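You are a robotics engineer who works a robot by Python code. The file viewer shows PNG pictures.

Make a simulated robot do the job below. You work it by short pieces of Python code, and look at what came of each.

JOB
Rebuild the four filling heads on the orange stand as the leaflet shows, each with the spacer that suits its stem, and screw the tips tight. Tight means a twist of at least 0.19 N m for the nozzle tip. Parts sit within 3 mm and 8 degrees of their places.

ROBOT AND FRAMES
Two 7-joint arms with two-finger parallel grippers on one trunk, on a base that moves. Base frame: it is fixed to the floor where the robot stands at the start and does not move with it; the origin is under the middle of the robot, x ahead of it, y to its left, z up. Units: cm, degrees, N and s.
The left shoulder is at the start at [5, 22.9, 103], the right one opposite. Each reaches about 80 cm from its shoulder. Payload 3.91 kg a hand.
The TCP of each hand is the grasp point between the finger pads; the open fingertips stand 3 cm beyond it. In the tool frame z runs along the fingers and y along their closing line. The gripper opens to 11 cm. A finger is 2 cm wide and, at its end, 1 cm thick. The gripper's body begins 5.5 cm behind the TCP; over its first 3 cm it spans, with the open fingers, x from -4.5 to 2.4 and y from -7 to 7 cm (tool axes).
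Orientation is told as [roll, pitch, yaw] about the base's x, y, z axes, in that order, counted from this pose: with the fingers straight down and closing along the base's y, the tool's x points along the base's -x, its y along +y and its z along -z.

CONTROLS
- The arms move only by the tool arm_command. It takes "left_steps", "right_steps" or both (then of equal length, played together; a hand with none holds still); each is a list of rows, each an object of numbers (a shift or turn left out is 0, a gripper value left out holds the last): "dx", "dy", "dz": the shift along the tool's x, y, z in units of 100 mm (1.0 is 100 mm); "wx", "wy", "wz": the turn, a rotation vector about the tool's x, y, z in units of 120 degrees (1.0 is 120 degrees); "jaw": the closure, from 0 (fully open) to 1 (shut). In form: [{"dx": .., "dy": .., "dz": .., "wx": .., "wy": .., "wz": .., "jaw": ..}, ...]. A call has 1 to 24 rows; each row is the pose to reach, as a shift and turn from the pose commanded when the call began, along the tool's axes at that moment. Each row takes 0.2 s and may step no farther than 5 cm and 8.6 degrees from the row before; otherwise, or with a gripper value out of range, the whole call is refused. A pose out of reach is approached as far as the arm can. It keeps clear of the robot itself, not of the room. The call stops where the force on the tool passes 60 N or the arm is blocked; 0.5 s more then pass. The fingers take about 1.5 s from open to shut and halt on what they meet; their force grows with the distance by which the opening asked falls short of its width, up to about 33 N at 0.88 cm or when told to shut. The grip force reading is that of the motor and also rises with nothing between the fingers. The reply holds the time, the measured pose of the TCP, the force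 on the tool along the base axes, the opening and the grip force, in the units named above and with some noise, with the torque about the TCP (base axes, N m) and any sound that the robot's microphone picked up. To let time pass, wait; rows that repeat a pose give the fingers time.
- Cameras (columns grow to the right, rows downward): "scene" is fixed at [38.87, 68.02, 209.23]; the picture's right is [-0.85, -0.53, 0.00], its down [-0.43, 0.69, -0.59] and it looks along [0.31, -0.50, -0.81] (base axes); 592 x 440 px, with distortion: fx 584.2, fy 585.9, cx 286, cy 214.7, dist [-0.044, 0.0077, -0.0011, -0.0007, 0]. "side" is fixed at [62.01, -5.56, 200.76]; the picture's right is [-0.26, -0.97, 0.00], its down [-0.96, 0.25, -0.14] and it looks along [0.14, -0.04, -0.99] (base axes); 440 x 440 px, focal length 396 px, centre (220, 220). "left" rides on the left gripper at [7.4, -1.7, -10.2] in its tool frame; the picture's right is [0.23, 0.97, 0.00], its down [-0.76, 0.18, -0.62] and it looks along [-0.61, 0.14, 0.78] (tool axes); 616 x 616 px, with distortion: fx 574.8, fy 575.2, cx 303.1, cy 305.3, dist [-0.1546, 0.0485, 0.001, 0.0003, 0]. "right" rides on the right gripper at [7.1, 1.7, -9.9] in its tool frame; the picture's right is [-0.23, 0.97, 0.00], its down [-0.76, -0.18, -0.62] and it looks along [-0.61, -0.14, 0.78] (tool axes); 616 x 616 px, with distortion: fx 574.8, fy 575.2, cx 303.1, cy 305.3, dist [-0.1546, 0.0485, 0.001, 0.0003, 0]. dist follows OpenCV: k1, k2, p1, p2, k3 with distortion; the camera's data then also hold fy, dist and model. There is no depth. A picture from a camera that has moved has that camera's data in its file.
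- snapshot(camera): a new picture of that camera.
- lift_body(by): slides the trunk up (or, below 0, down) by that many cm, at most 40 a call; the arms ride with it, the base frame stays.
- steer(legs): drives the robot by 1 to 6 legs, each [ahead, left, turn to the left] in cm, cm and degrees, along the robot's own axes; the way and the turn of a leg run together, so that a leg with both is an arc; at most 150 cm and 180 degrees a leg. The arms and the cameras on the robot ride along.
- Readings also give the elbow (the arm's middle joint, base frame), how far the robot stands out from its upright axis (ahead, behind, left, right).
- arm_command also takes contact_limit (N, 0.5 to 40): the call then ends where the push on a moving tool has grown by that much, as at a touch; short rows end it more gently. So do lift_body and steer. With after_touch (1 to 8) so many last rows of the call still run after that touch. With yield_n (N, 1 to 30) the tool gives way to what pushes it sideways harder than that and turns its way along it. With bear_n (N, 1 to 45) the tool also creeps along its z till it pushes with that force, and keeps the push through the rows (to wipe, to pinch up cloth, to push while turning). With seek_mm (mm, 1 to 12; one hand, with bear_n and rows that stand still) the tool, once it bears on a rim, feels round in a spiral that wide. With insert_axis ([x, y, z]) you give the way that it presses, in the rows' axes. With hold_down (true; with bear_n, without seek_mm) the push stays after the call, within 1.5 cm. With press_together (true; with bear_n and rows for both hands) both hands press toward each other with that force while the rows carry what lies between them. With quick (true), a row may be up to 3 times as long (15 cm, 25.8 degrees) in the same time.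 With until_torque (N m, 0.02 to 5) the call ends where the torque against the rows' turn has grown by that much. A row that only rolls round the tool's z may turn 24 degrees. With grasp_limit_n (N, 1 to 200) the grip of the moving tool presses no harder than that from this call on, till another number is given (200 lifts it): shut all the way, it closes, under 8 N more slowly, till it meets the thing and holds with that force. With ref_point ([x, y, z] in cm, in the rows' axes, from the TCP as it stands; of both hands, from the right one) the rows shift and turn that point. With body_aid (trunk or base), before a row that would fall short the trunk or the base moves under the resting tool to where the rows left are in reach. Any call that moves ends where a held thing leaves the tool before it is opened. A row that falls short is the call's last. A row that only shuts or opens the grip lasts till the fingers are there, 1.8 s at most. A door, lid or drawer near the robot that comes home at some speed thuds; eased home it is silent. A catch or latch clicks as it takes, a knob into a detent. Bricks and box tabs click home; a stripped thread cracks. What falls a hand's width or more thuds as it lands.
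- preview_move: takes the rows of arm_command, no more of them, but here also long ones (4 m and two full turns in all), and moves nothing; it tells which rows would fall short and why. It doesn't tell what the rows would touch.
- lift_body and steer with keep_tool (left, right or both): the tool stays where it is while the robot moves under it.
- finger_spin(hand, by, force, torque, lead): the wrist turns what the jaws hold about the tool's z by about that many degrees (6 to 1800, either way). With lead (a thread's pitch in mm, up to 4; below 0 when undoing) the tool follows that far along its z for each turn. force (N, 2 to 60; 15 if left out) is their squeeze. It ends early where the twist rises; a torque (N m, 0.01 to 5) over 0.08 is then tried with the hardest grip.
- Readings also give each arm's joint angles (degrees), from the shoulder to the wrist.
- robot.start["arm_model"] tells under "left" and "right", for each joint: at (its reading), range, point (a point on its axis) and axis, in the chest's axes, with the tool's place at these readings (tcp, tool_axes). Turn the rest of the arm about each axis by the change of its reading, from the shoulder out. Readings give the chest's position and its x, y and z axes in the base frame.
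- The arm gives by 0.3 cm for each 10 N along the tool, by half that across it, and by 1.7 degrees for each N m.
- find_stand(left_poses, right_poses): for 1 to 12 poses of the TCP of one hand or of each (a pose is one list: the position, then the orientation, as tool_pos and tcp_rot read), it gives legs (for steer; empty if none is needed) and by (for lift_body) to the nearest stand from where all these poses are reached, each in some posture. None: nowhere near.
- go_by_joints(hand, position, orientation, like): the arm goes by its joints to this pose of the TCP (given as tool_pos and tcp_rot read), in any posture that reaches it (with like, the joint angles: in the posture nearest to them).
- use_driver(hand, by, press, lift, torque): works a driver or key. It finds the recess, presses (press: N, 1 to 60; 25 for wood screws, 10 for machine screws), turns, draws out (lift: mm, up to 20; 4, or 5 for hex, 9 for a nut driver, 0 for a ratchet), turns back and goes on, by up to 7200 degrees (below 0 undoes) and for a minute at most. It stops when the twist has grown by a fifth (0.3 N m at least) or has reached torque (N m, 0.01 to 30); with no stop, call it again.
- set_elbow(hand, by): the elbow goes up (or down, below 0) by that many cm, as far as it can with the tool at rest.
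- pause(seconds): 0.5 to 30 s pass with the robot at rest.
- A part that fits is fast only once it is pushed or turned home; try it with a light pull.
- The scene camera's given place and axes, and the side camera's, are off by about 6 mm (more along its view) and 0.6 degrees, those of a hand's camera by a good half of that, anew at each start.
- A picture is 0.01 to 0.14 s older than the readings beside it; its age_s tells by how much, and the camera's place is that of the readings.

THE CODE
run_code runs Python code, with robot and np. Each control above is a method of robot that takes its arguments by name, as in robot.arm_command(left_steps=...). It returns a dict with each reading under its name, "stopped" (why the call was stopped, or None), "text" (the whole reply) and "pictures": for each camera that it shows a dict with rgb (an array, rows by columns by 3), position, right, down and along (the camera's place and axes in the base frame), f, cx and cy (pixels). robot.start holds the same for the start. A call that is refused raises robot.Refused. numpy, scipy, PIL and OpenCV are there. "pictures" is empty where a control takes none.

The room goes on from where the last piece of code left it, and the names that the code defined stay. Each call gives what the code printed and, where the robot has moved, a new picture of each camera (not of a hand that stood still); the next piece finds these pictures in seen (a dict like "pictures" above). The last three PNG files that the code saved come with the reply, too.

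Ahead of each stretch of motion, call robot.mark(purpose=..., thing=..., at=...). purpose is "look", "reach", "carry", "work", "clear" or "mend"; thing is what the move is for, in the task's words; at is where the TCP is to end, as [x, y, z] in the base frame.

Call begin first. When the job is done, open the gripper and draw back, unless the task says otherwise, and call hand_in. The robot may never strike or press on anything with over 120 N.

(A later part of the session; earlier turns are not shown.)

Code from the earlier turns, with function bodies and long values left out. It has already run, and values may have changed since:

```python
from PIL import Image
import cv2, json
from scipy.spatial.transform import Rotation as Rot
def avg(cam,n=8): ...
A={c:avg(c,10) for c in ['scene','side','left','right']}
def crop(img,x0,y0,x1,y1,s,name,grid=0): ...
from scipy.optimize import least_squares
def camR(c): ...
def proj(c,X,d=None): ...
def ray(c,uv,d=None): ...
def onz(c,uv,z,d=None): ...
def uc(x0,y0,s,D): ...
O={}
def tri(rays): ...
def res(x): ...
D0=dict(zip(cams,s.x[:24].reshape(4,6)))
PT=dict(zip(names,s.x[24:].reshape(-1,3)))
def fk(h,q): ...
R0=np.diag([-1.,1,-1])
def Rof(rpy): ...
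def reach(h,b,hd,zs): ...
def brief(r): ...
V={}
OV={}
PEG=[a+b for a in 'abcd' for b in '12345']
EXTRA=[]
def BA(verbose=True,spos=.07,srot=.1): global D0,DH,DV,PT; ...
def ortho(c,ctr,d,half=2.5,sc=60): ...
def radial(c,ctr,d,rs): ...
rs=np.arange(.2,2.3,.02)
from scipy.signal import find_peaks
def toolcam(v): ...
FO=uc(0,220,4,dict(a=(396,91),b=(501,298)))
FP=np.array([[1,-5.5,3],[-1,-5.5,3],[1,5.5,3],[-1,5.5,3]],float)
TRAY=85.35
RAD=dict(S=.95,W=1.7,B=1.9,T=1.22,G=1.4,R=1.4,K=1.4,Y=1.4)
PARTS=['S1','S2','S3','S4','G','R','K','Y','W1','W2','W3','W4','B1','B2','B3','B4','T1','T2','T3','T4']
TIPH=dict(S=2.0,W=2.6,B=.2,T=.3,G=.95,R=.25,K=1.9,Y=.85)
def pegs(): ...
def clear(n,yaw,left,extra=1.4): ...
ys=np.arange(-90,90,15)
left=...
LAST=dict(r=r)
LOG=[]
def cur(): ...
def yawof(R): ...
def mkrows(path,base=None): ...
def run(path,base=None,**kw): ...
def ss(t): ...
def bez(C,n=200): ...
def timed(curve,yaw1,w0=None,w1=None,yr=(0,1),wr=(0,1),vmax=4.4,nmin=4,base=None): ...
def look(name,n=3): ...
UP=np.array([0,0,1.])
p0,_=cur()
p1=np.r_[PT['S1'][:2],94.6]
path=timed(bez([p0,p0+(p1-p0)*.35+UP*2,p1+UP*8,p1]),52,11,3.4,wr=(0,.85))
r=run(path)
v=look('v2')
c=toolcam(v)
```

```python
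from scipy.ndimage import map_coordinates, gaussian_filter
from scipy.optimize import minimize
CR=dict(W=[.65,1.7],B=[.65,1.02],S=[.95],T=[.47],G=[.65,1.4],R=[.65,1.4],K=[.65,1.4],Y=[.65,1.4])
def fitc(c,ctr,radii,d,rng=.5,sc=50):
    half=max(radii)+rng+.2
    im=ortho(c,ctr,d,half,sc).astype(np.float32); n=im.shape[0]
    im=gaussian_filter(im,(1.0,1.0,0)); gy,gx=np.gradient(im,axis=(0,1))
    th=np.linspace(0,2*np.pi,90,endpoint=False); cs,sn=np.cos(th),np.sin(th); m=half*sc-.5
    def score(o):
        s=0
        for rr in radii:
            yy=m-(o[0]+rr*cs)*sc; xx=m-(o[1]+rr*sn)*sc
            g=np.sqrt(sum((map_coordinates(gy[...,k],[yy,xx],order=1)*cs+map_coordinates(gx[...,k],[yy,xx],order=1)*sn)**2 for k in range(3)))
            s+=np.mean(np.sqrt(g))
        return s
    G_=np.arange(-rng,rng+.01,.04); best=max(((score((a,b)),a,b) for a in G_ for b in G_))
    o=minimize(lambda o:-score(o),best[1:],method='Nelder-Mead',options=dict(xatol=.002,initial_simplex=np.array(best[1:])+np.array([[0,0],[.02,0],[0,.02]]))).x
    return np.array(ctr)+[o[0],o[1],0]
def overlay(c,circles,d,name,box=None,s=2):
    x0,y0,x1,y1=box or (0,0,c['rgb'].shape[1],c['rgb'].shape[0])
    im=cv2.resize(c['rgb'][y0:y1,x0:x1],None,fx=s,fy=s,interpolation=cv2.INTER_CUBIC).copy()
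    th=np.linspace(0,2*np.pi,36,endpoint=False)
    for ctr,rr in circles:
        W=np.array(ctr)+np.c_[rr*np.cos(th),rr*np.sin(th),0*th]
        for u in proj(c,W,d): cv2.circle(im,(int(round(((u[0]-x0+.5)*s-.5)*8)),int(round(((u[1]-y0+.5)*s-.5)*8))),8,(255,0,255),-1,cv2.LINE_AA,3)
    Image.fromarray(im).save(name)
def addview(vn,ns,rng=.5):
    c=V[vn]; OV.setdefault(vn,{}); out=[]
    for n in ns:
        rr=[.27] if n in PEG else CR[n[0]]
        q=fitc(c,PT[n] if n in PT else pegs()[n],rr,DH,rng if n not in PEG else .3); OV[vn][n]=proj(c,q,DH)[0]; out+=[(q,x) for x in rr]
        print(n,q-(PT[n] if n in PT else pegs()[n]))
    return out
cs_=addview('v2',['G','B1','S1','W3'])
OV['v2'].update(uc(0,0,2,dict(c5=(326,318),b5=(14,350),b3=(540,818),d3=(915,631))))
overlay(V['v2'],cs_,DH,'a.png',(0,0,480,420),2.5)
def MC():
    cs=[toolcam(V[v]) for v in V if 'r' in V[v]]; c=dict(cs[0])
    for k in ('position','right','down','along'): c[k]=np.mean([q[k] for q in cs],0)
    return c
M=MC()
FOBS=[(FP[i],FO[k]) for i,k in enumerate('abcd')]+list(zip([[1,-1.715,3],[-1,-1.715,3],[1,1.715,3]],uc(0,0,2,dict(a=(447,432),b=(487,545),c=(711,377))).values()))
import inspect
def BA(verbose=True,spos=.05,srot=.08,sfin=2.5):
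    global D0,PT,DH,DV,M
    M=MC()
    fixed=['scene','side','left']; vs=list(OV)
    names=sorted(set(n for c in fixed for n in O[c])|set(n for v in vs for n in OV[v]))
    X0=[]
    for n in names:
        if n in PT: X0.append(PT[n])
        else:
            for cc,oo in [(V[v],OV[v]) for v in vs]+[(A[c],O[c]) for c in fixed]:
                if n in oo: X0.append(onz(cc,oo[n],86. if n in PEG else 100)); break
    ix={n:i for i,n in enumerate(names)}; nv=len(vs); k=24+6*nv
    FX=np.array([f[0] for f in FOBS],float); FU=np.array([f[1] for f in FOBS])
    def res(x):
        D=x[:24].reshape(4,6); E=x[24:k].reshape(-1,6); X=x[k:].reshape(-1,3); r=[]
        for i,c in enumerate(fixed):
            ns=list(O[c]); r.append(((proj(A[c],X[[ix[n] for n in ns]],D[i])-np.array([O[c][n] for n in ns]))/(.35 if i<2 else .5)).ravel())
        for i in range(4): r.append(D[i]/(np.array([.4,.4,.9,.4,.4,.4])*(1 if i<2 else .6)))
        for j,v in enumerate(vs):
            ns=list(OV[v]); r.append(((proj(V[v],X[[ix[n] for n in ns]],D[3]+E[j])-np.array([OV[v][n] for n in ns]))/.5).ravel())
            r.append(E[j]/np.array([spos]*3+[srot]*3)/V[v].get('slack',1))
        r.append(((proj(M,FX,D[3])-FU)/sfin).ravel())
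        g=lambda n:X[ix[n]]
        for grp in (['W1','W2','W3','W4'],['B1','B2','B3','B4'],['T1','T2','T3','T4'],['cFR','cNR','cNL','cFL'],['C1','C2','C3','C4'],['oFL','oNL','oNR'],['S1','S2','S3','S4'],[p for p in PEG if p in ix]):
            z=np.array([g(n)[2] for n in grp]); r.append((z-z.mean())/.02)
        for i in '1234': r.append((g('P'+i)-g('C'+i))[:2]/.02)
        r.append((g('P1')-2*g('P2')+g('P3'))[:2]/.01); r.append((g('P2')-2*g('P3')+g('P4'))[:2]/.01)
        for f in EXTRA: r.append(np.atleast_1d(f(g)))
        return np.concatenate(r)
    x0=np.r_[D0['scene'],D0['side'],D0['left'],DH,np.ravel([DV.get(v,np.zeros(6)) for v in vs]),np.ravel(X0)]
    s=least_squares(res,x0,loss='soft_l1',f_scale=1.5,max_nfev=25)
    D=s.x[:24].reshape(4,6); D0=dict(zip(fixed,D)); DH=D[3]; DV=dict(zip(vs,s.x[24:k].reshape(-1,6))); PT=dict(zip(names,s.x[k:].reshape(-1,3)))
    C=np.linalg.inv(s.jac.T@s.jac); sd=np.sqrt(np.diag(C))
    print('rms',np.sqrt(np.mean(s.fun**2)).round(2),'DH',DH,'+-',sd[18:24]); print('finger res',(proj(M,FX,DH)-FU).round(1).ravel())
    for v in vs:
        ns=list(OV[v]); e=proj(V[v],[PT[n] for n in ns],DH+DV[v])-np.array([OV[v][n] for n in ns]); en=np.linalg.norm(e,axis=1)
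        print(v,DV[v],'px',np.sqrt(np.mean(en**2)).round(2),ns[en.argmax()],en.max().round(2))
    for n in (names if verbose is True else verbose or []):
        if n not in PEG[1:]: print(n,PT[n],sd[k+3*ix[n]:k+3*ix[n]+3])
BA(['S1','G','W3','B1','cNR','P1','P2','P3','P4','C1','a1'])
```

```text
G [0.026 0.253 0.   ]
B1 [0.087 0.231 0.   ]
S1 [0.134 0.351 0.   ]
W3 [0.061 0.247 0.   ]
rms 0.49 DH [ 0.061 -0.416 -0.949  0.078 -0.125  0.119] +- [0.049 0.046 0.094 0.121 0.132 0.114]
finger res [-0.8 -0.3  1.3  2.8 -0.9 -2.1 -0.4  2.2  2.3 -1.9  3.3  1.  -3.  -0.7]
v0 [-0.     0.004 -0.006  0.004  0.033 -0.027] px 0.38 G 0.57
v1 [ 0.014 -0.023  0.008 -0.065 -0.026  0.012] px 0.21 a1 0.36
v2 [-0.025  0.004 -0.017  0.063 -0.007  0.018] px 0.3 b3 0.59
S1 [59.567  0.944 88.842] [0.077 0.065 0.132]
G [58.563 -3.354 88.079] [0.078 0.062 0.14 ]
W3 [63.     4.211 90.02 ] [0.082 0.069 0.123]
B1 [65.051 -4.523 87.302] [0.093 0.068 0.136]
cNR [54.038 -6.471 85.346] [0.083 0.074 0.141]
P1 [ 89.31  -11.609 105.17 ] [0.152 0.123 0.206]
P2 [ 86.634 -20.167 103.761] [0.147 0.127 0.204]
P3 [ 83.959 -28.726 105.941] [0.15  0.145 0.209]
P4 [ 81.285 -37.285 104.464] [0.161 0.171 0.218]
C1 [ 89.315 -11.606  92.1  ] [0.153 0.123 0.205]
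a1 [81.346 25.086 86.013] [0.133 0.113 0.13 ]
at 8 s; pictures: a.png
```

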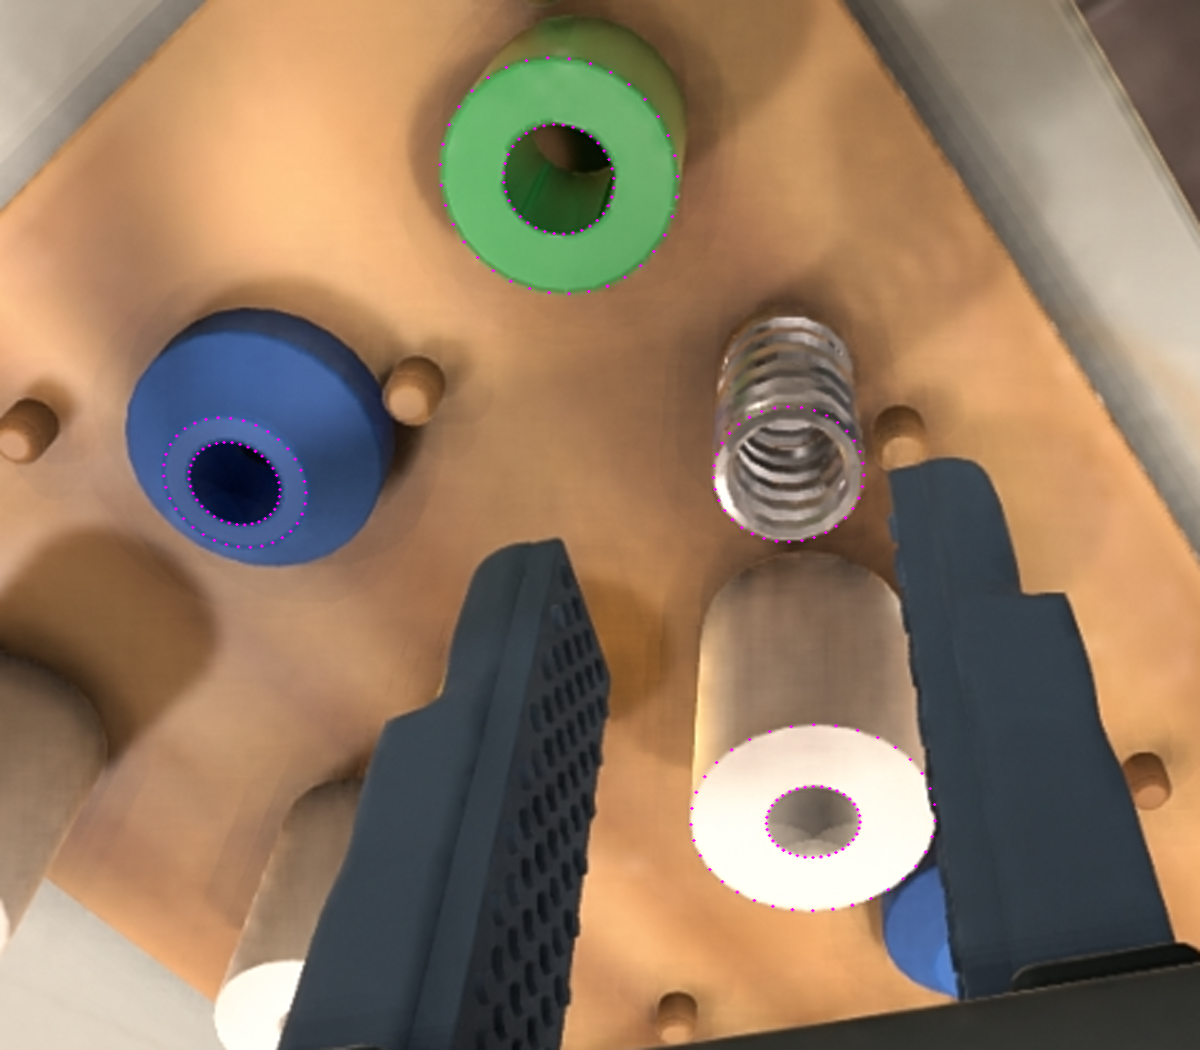

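```python
def campose(c):
    Rm=camR(M); Rc=camR(c); R=Rc.T@Rm
    return np.array(c['position'])-R@M['position'],R
def now():
    c=robot.snapshot(camera='right')['pictures']['right']; p,R=campose(c); p2,R2=cur()
    return (p+p2)/2,R2
def grab(n,xy,yaw,w,lim=12,tiph=None):
    b=now(); p0=b[0]; z=TRAY+(tiph or TIPH[n[0]])+3; p1=np.r_[xy,z]
    path=timed(bez([p0,np.r_[xy,p0[2]-.6],np.r_[xy,p0[2]-1.5],p1]),yaw,None,w,vmax=1.6,base=b)
    path+=[(p1,Rof([0,0,yaw]),0)]
    return run(path,b,grasp_limit_n=lim)
print(campose(V['v2'])[0],cur()[0])
robot.mark(purpose='reach',thing='first spring',at=[*map(float,PT['S1'][:2]),90.35])
r=grab('S1',PT['S1'][:2],52,3.4)
v=look('g1'); print(campose(v)[0],toolcam(v)['position'])
crop(v['rgb'],200,150,420,400,4,'a.png',20)
```

```text
[59.805  0.447 94.595] [59.8   0.49 94.66]
stopped: None t 10.5 pos [59.44, 1.05, 90.29] rot [0.1, 0.1, 51.9] F [0.3, -0.1, 0.1] T [0.01, 0.0, 0.05] w 1.91 gf 10.0
  > right joints allow a turn about the tool's z of: [300.0, -40.0]
[59.462  0.873 90.239] [ 7.201  1.627 -9.885]
at 11 s; pictures: scene, right, side, a.png
```

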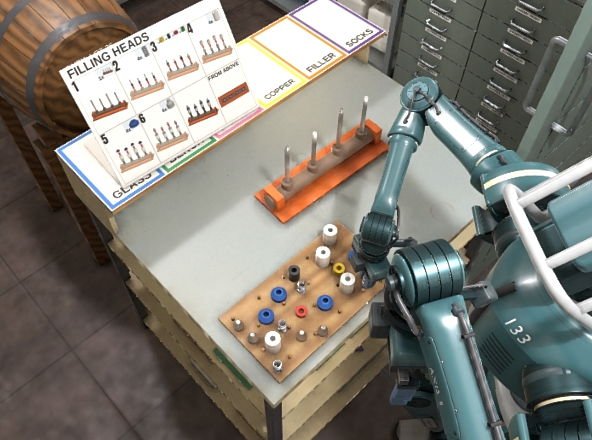

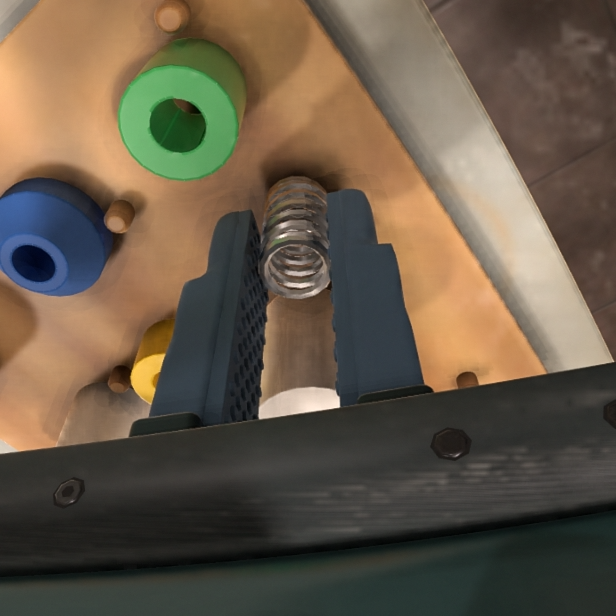

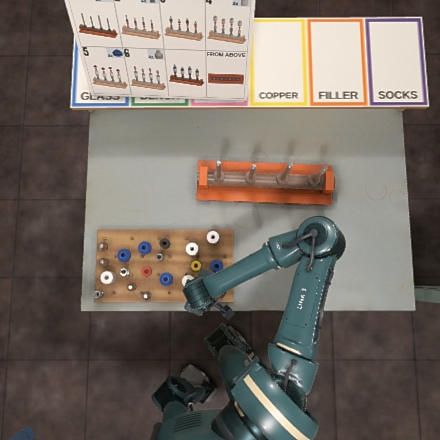

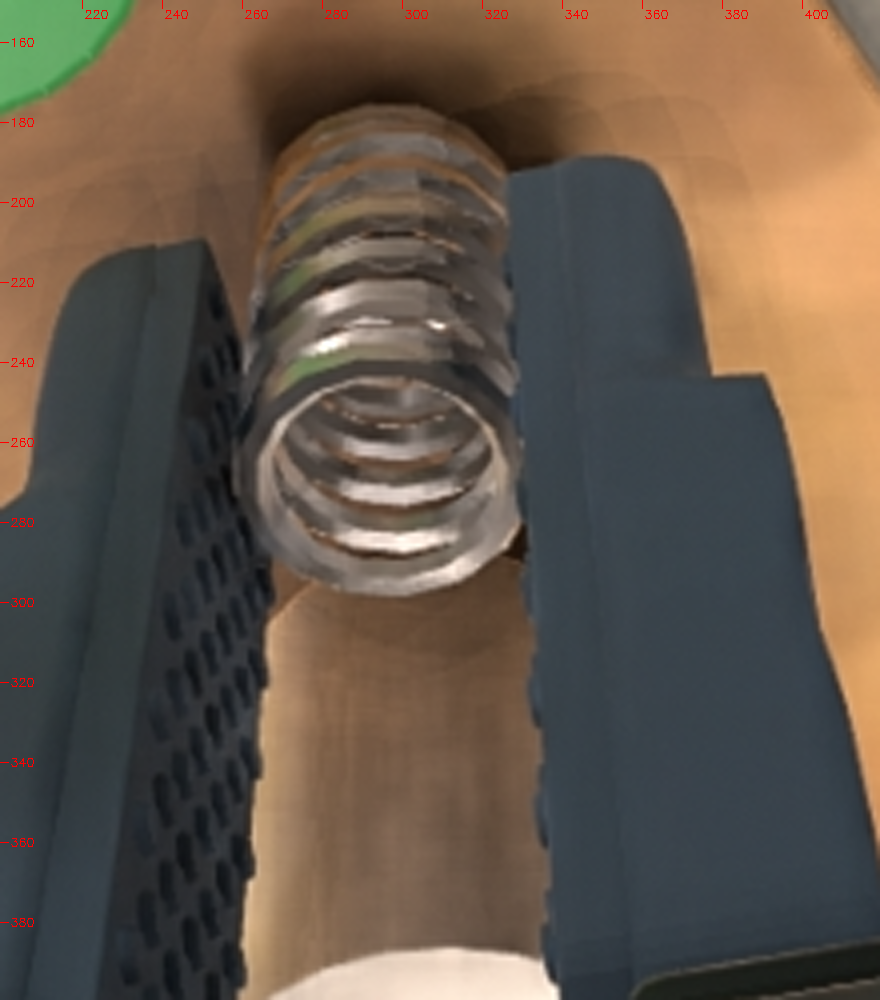

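```python
YS=-50
def carry(stem,z,yaw=None,xy=None,h0=16,h1=7):
    yaw=YS if yaw is None else yaw
    b=now(); p0=b[0]; p1=np.r_[PT[stem][:2] if xy is None else xy,z]
    top=max(z,113.5)
    C=[p0,p0+UP*9,p0+UP*h0,np.r_[(p0[:2]*.6+p1[:2]*.4),top+5],np.r_[p1[:2],top+h1],p1]
    return timed(bez(C),yaw,yr=(.13,.97),base=b),b
def show(path):
    for p,R,w in path: print(p.round(1),round(yawof(R),1),w if w is None else round(w,1))
path,b=carry('P1',113.6); show(path)
pv=robot.preview_move(right_steps=mkrows(path,b))['text']; print(pv)
if 'every row is in reach' in pv:
    robot.mark(purpose='carry',thing='first spring',at=[*map(float,path[-1][0])])
    r=run(path,b); print(r['right_joint angles'],r['right_elbow'],r['chest position'])
    v=look('h1'); print(campose(v)[0],toolcam(v)['position'])
    overlay(v,[(PT['P%d'%i],.5) for i in (1,2,3,4)]+[(PT['C%d'%i],1.4) for i in (1,2,3,4)],DH,'a.png',(0,0,616,450),2)
```

```text
[59.5  1.  90.9] 51.9 None
[59.5  1.  92.1] 51.9 None
[59.5  0.9 93.9] 51.9 None
[59.7  0.8 96.2] 51.9 None
[60.3  0.6 98.9] 48.2 None
[ 61.2   0.2 101.5] 42.7 None
[ 62.4  -0.3 104. ] 36.5 None
[ 64.   -0.9 106.2] 29.6 None
[ 65.7  -1.7 108.2] 22.1 None
[ 67.6  -2.5 110.1] 14.3 None
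[ 69.7  -3.4 111.7] 6.2 None
[ 71.9  -4.3 113.1] -2.0 None
[ 74.2  -5.3 114.4] -10.2 None
[ 76.6  -6.3 115.4] -18.1 None
[ 79.   -7.3 116.3] -25.7 None
[ 81.6  -8.3 116.8] -32.8 None
[ 84.1  -9.4 117. ] -39.2 None
[ 86.3 -10.3 116.8] -44.1 None
[ 87.9 -11.  116.1] -47.5 None
[ 88.9 -11.4 115.1] -49.9 None
[ 89.3 -11.6 114.2] -50.0 None
[ 89.3 -11.6 113.6] -50.0 None
every row is in reach
stopped: None t 15.3 pos [89.08, -11.7, 113.89] rot [0.2, -0.3, -49.8] F [0.9, 0.3, 0.2] T [0.03, 0.01, -0.03] w 1.91 gf 10.3
  > right joints allow a turn about the tool's z of: [270.0, -70.0]
[107.7, 65.4, -97.8, 69.6, -86.2, 100.1, -96.1] [63.61, -26.4, 127.5] [21.87, 7.47, 123.13]
[ 89.158 -11.64  113.79 ] [ 7.054  1.836 -9.851]
at 15 s; pictures: scene, right, side, a.png
```

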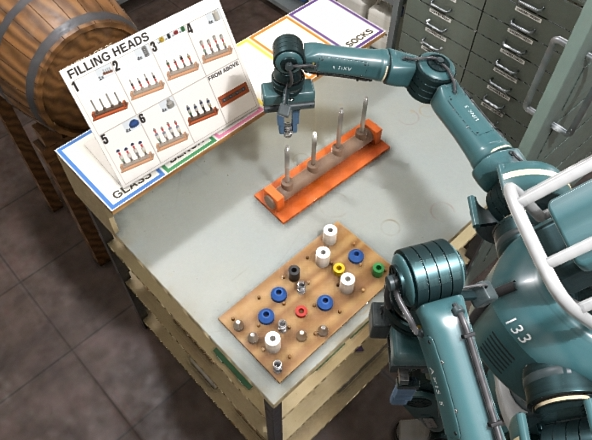

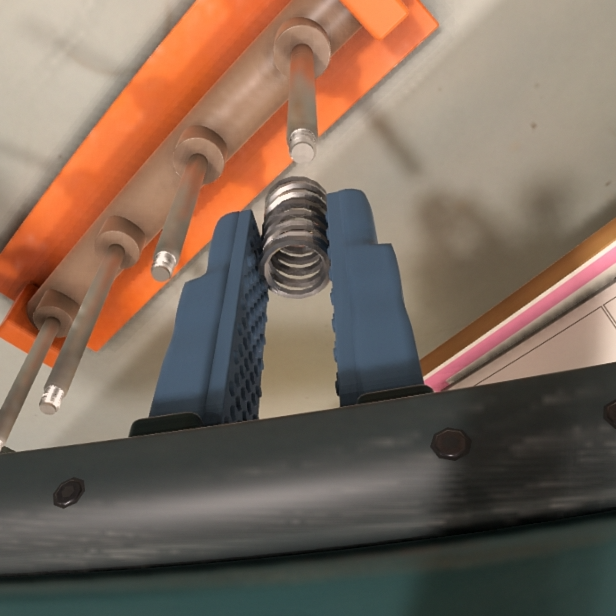

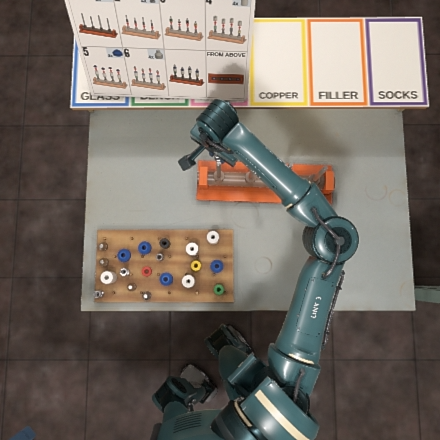

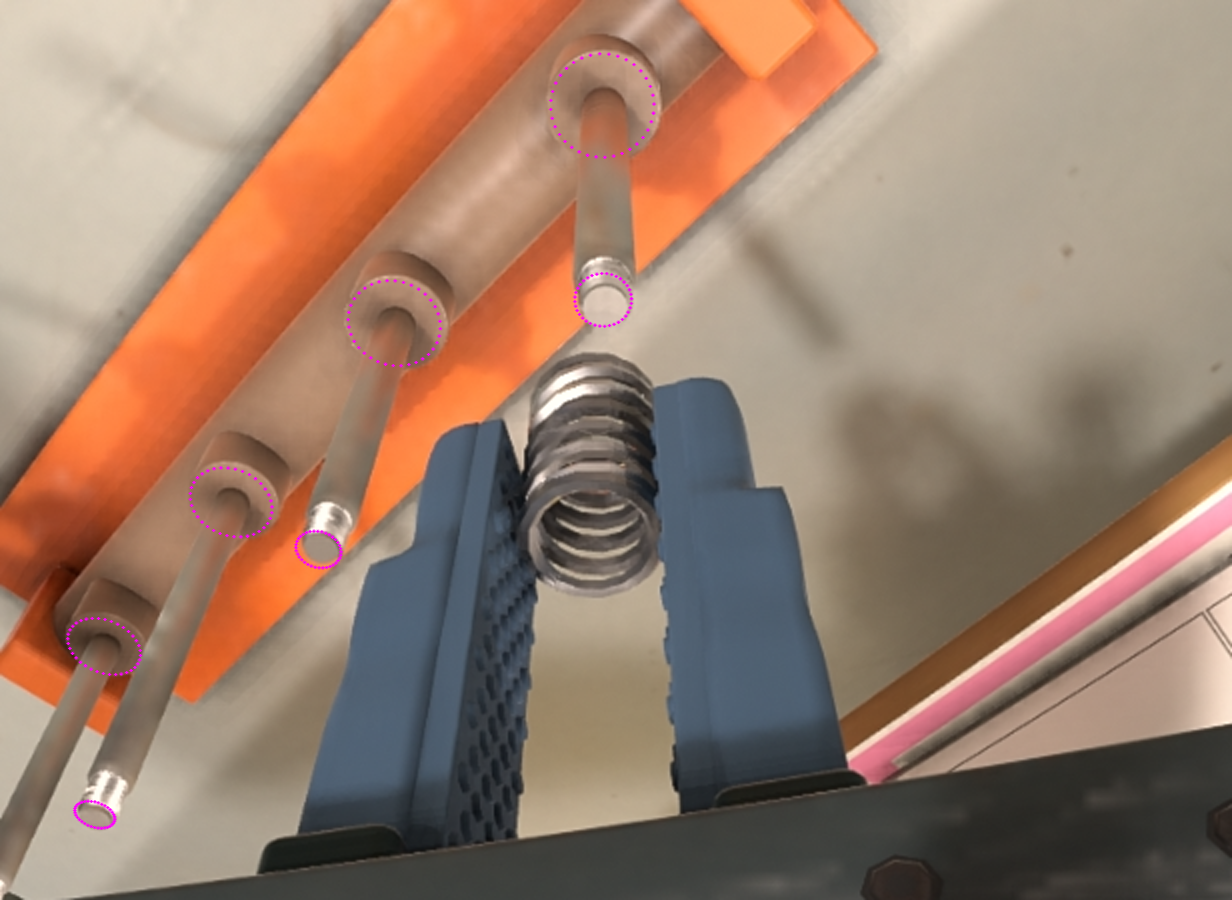

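```python
v=V['h1']
for n in ['P1','P2','C1','C2']:
    I=radial(v,PT[n],DH,rs); g=np.median(np.linalg.norm(np.gradient(I,axis=0),axis=2),axis=1)
    pk,_=find_peaks(g,height=1); print(n,rs[pk],g[pk])
CR['P']=[.41]; CR['C']=[1.5]
c1=addview('h1',['P1','P2','P3','C1','C2','C3','C4'],.2)
OV['h1'].update(uc(0,0,2,dict(oFL=(877,48))))
addview('g1',['G','B1'],.3); OV['g1'].update(dict(d5=(170,16),c5=(116.5,218)))
overlay(v,c1,DH,'a.png',(240,0,370,310),4)
overlay(v,c1,DH,'b.png',(20,110,240,430),4)
crop(v['rgb'],270,110,340,180,12,'c.png')
```

```text
P1 [0.26 0.34 0.46 0.5  0.62 0.7  0.76 0.84 0.88 0.94 1.08 1.26 1.3  1.36 1.4  1.46 1.54 1.58 1.62 1.68 1.72 1.76 1.86 1.92 1.96 2.08 2.14] [ 2.762  6.436  7.01  10.984  1.969  1.643  1.374  1.347  1.286  1.462  2.429  1.484  1.443  1.192  1.31   1.38   1.477  1.333  1.327  1.412  1.29
  1.39   1.531  1.342  1.454  1.656  1.437]
P2 [0.38 0.42 0.52 0.64 0.72 0.76 0.84 1.1  1.2  1.3  1.36 1.44 1.48 1.58 1.7  1.76 1.8  1.84 1.9  1.94 1.98 2.02 2.06] [10.704 11.665 10.323  3.911  4.823  5.062  2.791  2.375  3.08   1.937  1.79   1.615  1.773  1.53   1.279  1.156  1.106  1.071  1.181  1.106  1.002
  1.114  1.09 ]
C1 [0.24 0.34 0.44 0.54 0.64 0.7  0.78 0.84 0.92 1.   1.12 1.16 1.22 1.38 1.5  1.56 1.64 1.78 1.84 1.88 1.98 2.1 ] [1.319 1.308 1.411 3.746 1.944 1.391 1.939 1.857 1.455 1.506 1.021 1.056 1.07  1.1   4.167 5.459 2.686 1.414 1.359 1.141 1.012 1.065]
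C2 [0.26 0.44 0.54 0.58 0.66 0.7  0.76 0.82 0.92 0.96 1.4  1.6  1.82 2.24] [1.48  1.044 2.2   2.302 1.361 1.556 1.434 1.572 2.001 1.715 1.172 7.006 1.039 1.275]
P1 [ 0.093 -0.123  0.   ]
P2 [0.046 0.102 0.   ]
P3 [-0.011  0.02   0.   ]
C1 [0.072 0.038 0.   ]
C2 [0.071 0.106 0.   ]
C3 [0.081 0.186 0.   ]
C4 [-0.058  0.251  0.   ]
G [-0.043 -0.001  0.   ]
B1 [-0.046 -0.006  0.   ]
at 15 s; pictures: a.png, b.png, c.png
```

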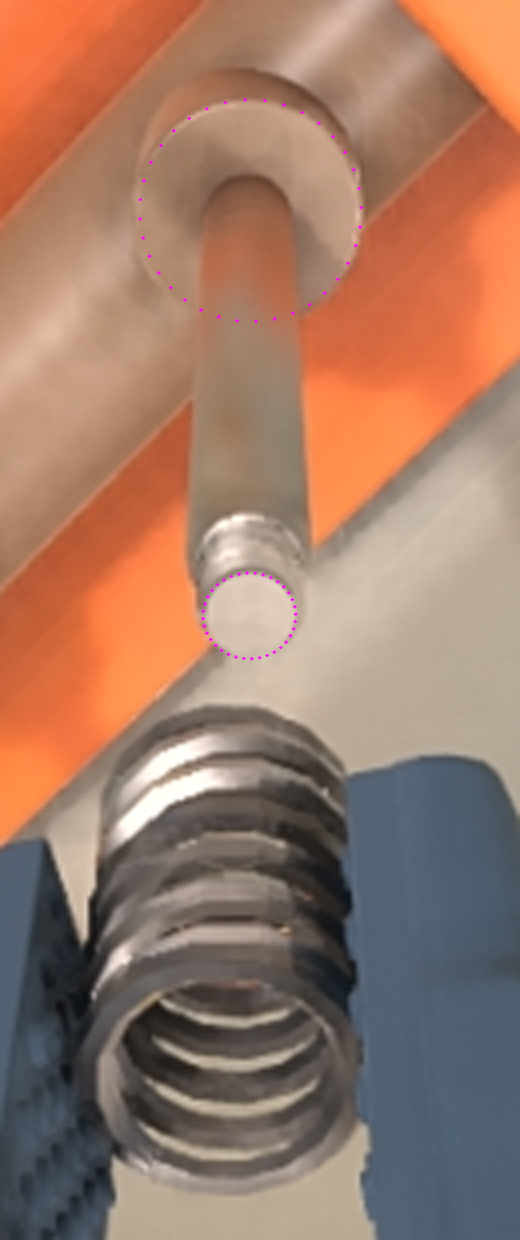

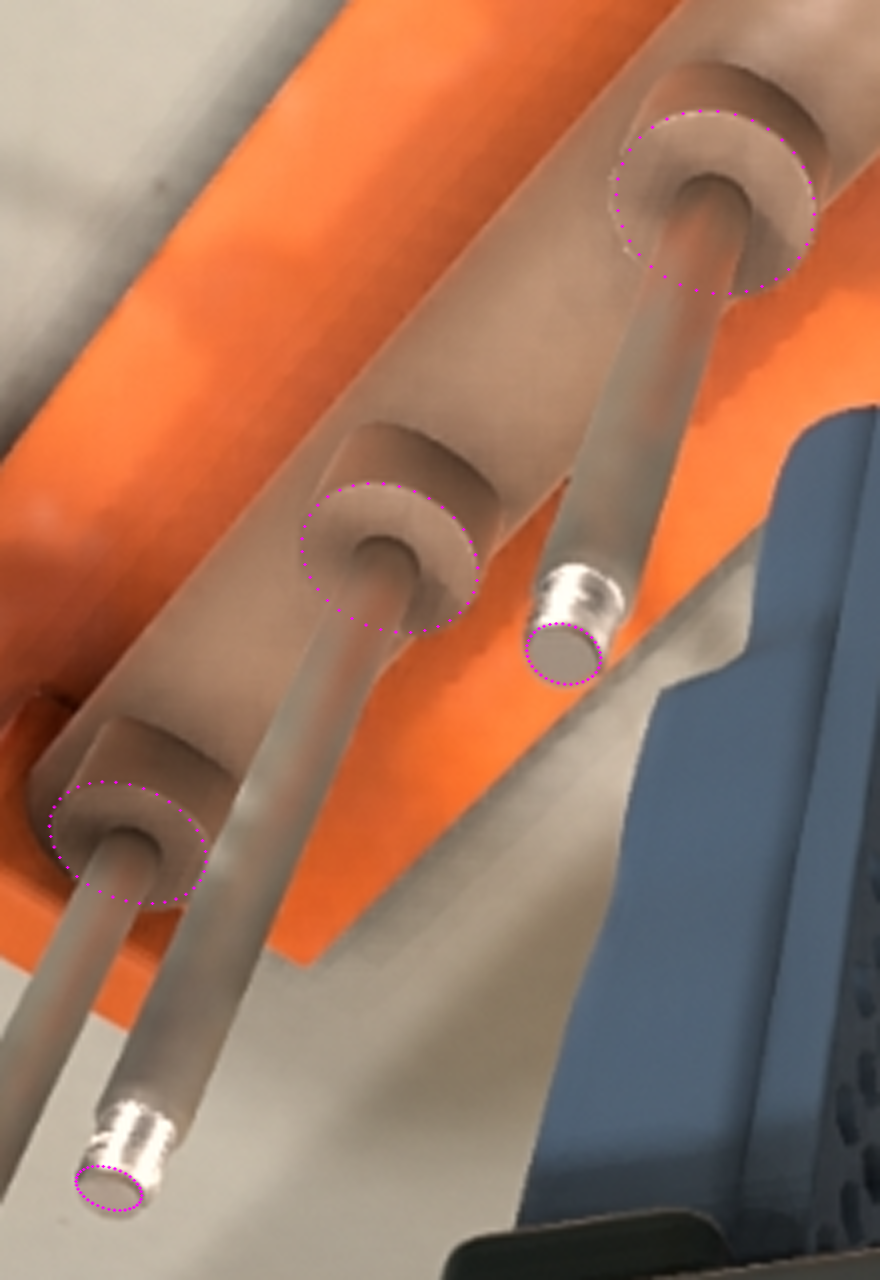

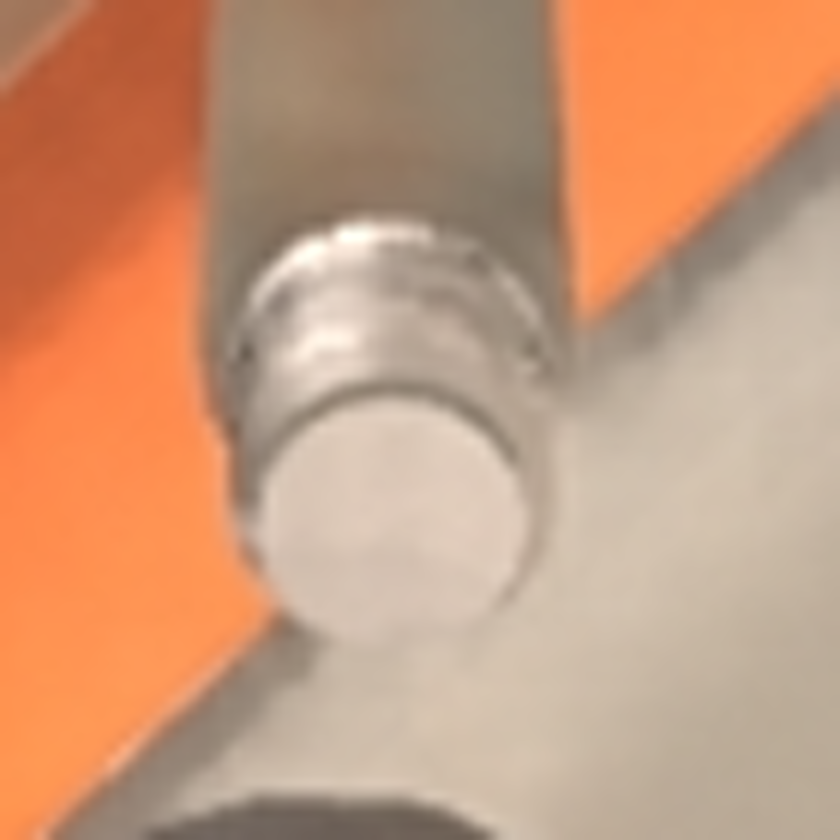

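```python
CR['C']=[1.58]
c1=addview('h1',['C1','C2','C3','C4'],.3)
OV['h1']['P3']=uc(20,110,4,dict(a=(112,1192)))['a']
BA(['P1','P2','P3','P4','C1','cNR','S2','G'])
def inhand(v,kind,ztool,rng=.4):
    c=dict(M); c['rgb']=v['rgb']
    q=fitc(c,[0,0,ztool],CR[kind],DH,rng); return q,c
q,c=inhand(V['h1'],'S',1.45); print(q)
overlay(c,[(q,.95),(q,.72),(q+[0,0,3.45],.95)],DH,'a.png',(230,150,360,320),6)
```

```text
C1 [ 0.068 -0.053  0.   ]
C2 [0.055 0.02  0.   ]
C3 [0.065 0.099 0.   ]
C4 [0.05 0.2  0.  ]
rms 0.51 DH [ 0.066 -0.39  -0.997  0.11  -0.106  0.126] +- [0.039 0.042 0.082 0.101 0.093 0.095]
finger res [ 0.1 -0.1  2.1  2.8 -0.9 -1.6 -0.4  2.5  2.9 -1.6  3.9  1.1 -2.7 -0.3]
v0 [-0.004 -0.009 -0.013 -0.02   0.04  -0.027] px 0.5 G 0.77
v1 [ 0.013 -0.03   0.008 -0.082 -0.023 -0.002] px 0.21 a1 0.37
v2 [-0.027 -0.006 -0.012  0.034  0.001  0.008] px 0.33 b3 0.58
h1 [-0.003 -0.01  -0.018  0.015  0.005  0.014] px 0.14 C4 0.21
g1 [-0.023  0.021  0.008  0.033  0.003  0.015] px 0.52 c5 0.94
P1 [ 89.381 -11.715 105.248] [0.066 0.065 0.131]
P2 [ 86.683 -20.259 103.588] [0.064 0.074 0.116]
P3 [ 83.986 -28.804 105.984] [0.07  0.092 0.113]
P4 [ 81.29  -37.349 104.451] [0.082 0.116 0.181]
C1 [ 89.387 -11.711  91.965] [0.068 0.065 0.146]
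cNR [54.022 -6.488 85.385] [0.062 0.059 0.116]
S2 [71.72  10.514 88.88 ] [0.074 0.062 0.112]
G [58.556 -3.362 88.139] [0.055 0.044 0.119]
[0.032 0.04  1.45 ]
at 15 s; pictures: a.png
```

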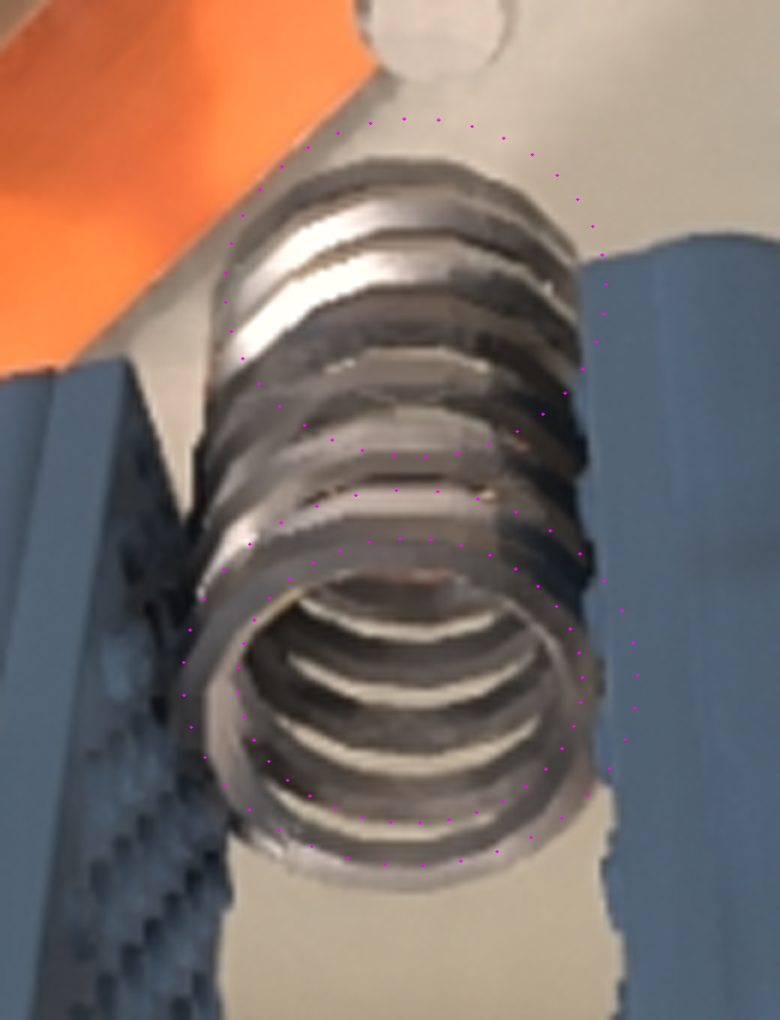

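```python
for uv,z in [((296,298),1.49),((297,176.3),4.75),((258.5,266),1.49),((265,198),4.75),((326,194),4.75)]:
    print(onz(M,uv,z,DH))
v=V['v2']
overlay(v,[(PT['S1'],.95),(np.r_[PT['S1'][:2],85.385],.95)],DH+DV['v2'],'a.png',(270,110,360,230),8)
crop(V['v0']['rgb'] if 0 else A['left']['rgb'],70,265,120,320,14,'b.png')
```

```text
[-1.049 -0.267  1.49 ]
[0.82  0.175 4.75 ]
[ 0.162 -0.952  1.49 ]
[ 0.348 -0.912  4.75 ]
[0.07  0.876 4.75 ]
at 15 s; pictures: a.png, b.png
```

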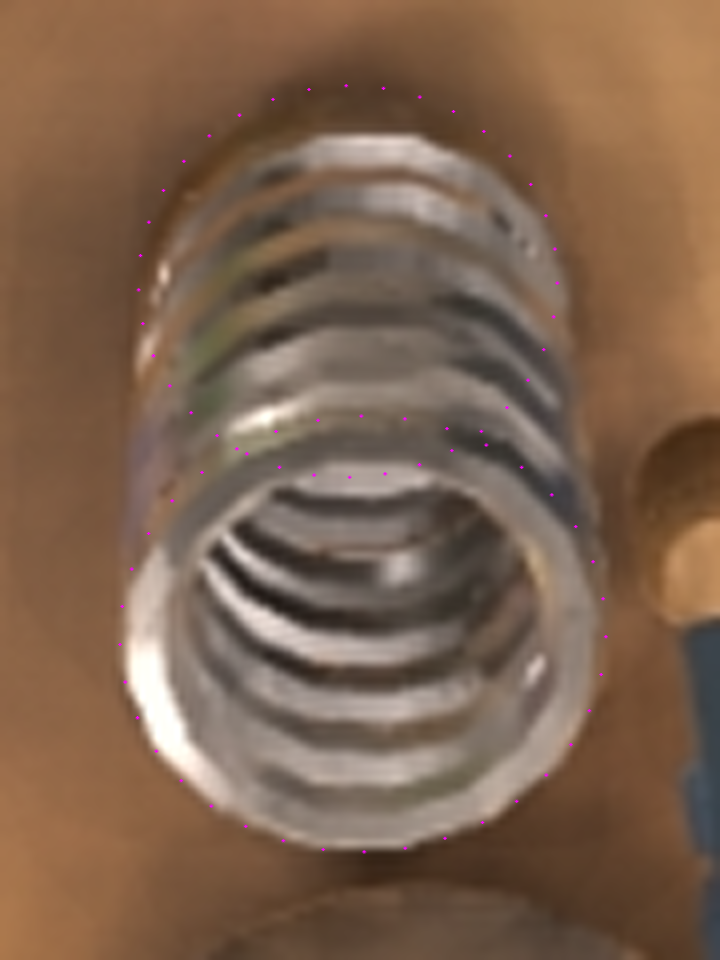

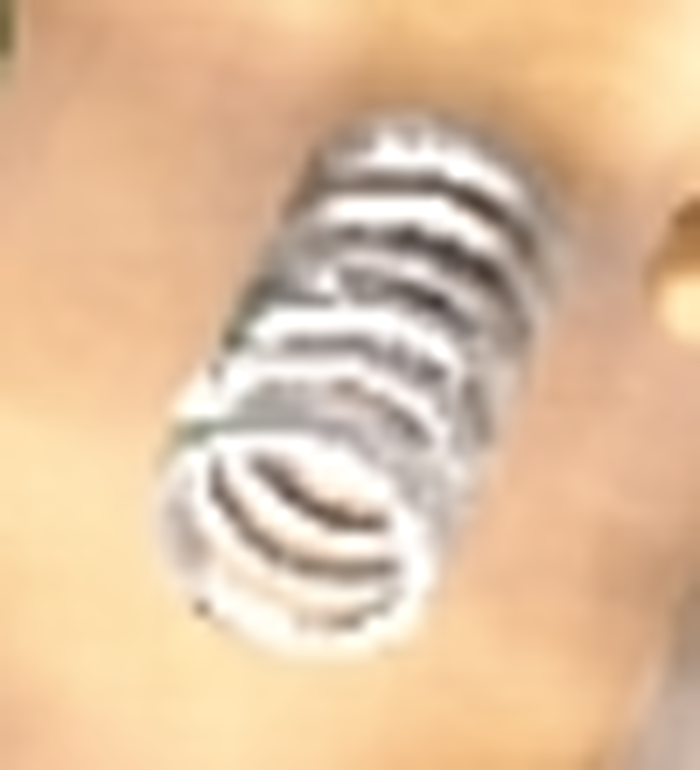

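```python
def thread(stem,off,zbot,zend,lim=5,yaw=None,xy=None,b=None):
    yaw=YS if yaw is None else yaw
    b=b or now(); p0=b[0]; R=Rof([0,0,yaw]); s=PT[stem]
    t=(s[:2] if xy is None else np.array(xy))-(R@np.r_[off[:2],0])[:2]
    ze=s[2]+zbot
    zs=list(np.linspace(p0[2],ze+.45,5)[1:])+list(np.arange(ze+.1,ze-1.5,-.35))
    zs=[z for z in zs if z>zend+.2]
    k=max(1,int(np.ceil((zs[-1]-zend)/1.0))); zs+=list(np.linspace(zs[-1],zend,k+1)[1:])
    path=[(np.r_[p0[:2]+(t-p0[:2])*min(1,(i+1)/2),z],R,None) for i,z in enumerate(zs)]
    print('target',t,'rows',len(path))
    r=run(path,b,contact_limit=lim); return r,t
def nowc():
    c=robot.snapshot(camera='right')['pictures']['right']; p,R=campose(c); return p,cur()[1]
robot.mark(purpose='carry',thing='first spring',at=[89.35,-11.7,100.2])
r,t=thread('P1',[-.08,0],4.87,PT['P1'][2]-5.05,b=nowc())
v=look('i1'); print(campose(v)[0])
crop(v['rgb'],180,100,440,420,3,'a.png',20)
```

```text
target [ 89.329 -11.654] rows 18
stopped: None t 21.8 pos [89.28, -11.59, 100.18] rot [-0.2, -0.1, -50.3] F [-0.1, 0.3, -0.3] T [-0.02, 0.01, 0.01] w 1.91 gf 9.6
  > right joints allow a turn about the tool's z of: [260.0, -70.0]
[ 89.327 -11.545 100.111]
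at 22 s; pictures: scene, right, side, a.png
```

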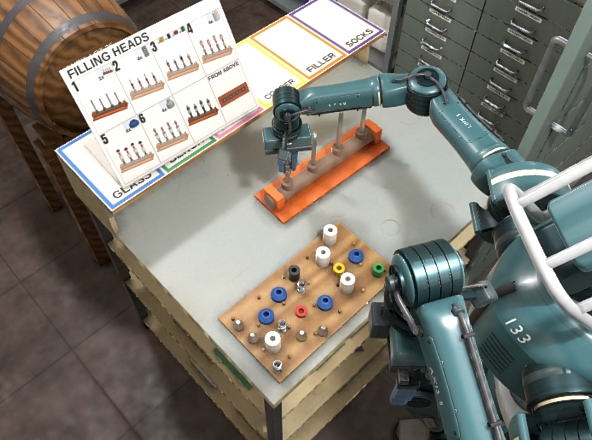

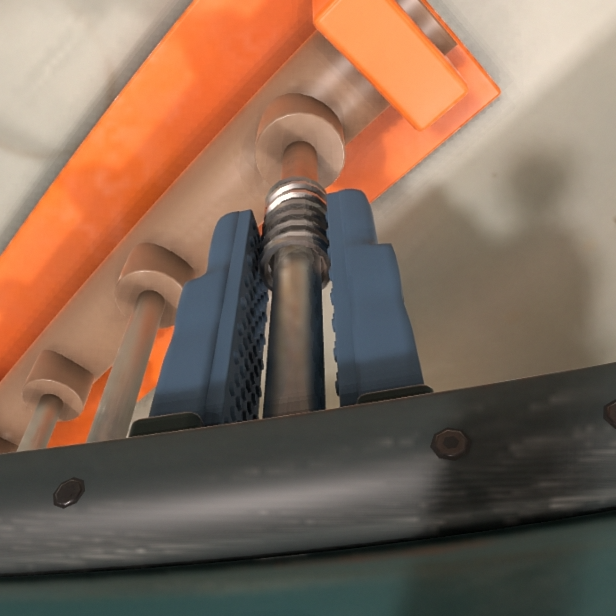

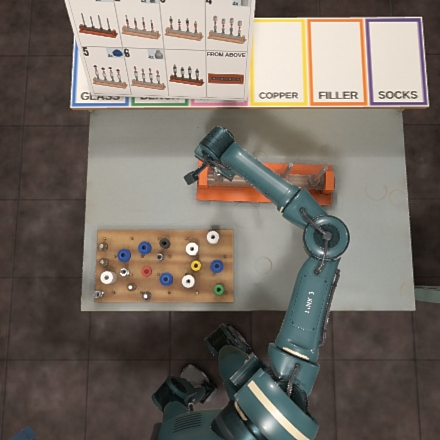

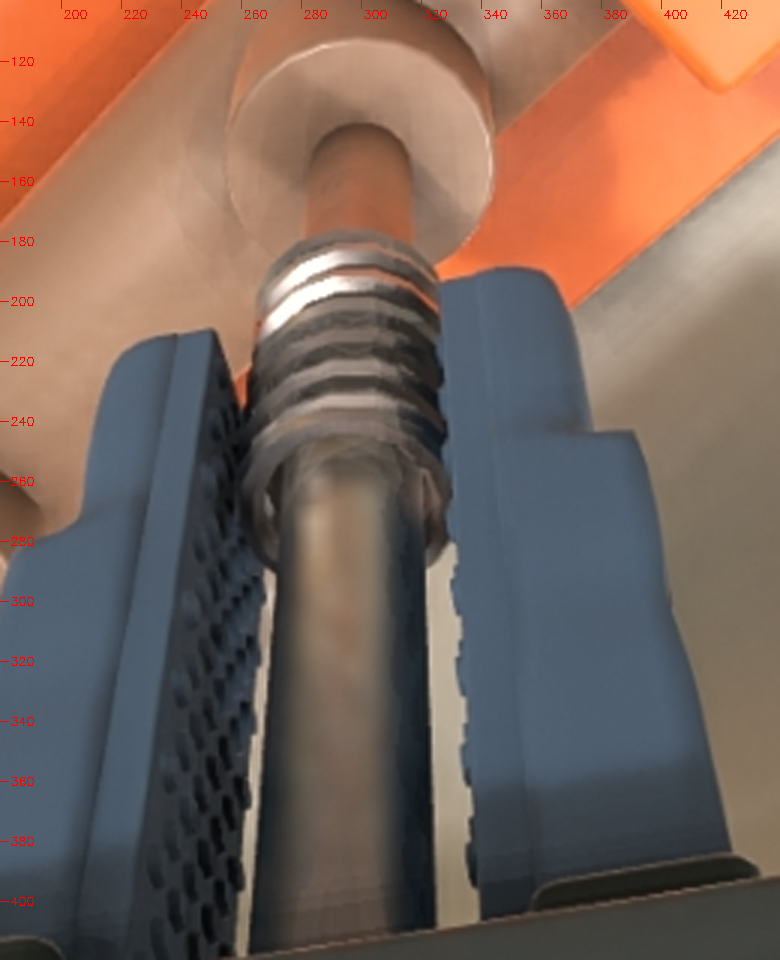

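```python
TRAY=85.385
addview('i1',['C1','C2','C3'],.3)
def leave_path(stem,n,yaw,w,wrel,zh=94.6,b=None):
    b=b or now(); p0=b[0]; zc=PT[stem][2]+3+.3
    p1=np.r_[PT[n][:2],zh]; a=np.r_[p0[:2],max(zc-1.0,p0[2]+.3)]
    C=[a,a+UP*4.5,np.r_[a[:2]*.8+p1[:2]*.2,114.5],np.r_[a[:2]*.25+p1[:2]*.75,112],p1+UP*8,p1]
    curve=np.vstack([np.linspace(p0,a,40)[:-1],bez(C)])
    L=np.linalg.norm(np.diff(curve,axis=0),axis=1).sum(); u0=(a[2]-p0[2]+2.5)/L
    path=timed(curve,yaw,wrel,w,yr=(u0,.95),wr=(u0,.8),base=b,vmax=4.2)
    return path,b
def stem_clear(path,b,skip=None,below=3.0,rad=2.0):
    # least distance of the finger/part column from other stems while lower than their tops
    pts=np.array([b[0]]+[q[0] for q in path]); pts=np.vstack([np.linspace(pts[i],pts[i+1],6) for i in range(len(pts)-1)]); out={}
    for s in ('P1','P2','P3','P4'):
        if s==skip: continue
        d=np.linalg.norm(pts[:,:2]-PT[s][:2],axis=1)-rad-.6; h=pts[:,2]-below-PT[s][2]
        out[s]=round(float(np.min(np.maximum(d,h))),1)
    return out
def leave(stem,thing,n,yaw,w,wrel,nxt,zh=94.6):
    b=now(); robot.mark(purpose='clear',thing=thing,at=[*map(float,b[0])])
    run([(b[0],b[1],wrel)],b)
    path,b=leave_path(stem,n,yaw,w,wrel,zh); print(len(path),stem_clear(path,b,stem,3,w/2+1.5))
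    pv=robot.preview_move(right_steps=mkrows(path,b))['text']
    if 'every row is in reach' not in pv: print(pv); return None
    robot.mark(purpose='reach',thing=nxt,at=[*map(float,path[-1][0])])
    r=run(path,b); print(r['right_joint angles'],r['right_elbow'],r['chest position']); return r
path,b=leave_path('P1','S2',-45,3.3,3.3); show(path)
r=leave('P1','first spring','S2',-45,3.3,3.3,'second spring')
v=look('v3'); print(campose(v)[0])
c1=addview('v3',['K','S2'],.3)
overlay(v,c1,DH,'a.png',(100,0,520,420),2.5)
```

```text
C1 [-0.037  0.08   0.   ]
C2 [0.005 0.159 0.   ]
C3 [0.033 0.227 0.   ]
[ 89.3 -11.6 101.3] -50.3 3.3
[ 89.3 -11.6 103.8] -50.3 3.3
[ 89.3 -11.6 107.6] -50.3 3.3
[ 88.   -9.9 110.9] -50.1 3.3
[ 85.5  -6.8 111.8] -49.6 3.3
[ 83.   -3.6 111.5] -49.0 3.3
[ 80.5  -0.5 110.5] -48.2 3.3
[ 78.1   2.4 108.9] -47.5 3.3
[ 76.    5.1 106.7] -46.7 3.3
[ 74.1   7.5 103.9] -46.0 3.3
[ 72.7   9.3 100.5] -45.4 3.3
[72.  10.2 97.6] -45.1 3.3
[71.7 10.5 95.6] -45.0 3.3
[71.7 10.5 94.6] -45.0 3.3
stopped: None t 22.4 pos [89.28, -11.6, 100.19] rot [-0.3, 0.1, -50.3] F [-0.3, 0.1, 0.5] T [0.0, 0.01, 0.01] w 3.31 gf 0.0
  > right joints allow a turn about the tool's z of: [260.0, -70.0]
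14 {'P2': 5.4, 'P3': 14.3, 'P4': 23.3}
stopped: None t 25.7 pos [71.54, 10.46, 94.72] rot [0.1, -0.1, -44.8] F [0.4, -0.1, 0.2] T [-0.07, -0.03, 0.01] w 3.31 gf 0.1
  > right joints allow a turn about the tool's z of: [220.0, -120.0]
[90.0, 48.6, -107.5, 104.1, -94.5, 73.1, -49.1] [67.44, -18.06, 122.9] [21.82, 7.47, 123.17]
[71.57  10.537 94.621]
K [-0.134  0.112  0.   ]
S2 [-0.129  0.091  0.   ]
at 26 s; pictures: scene, right, side, a.png
```

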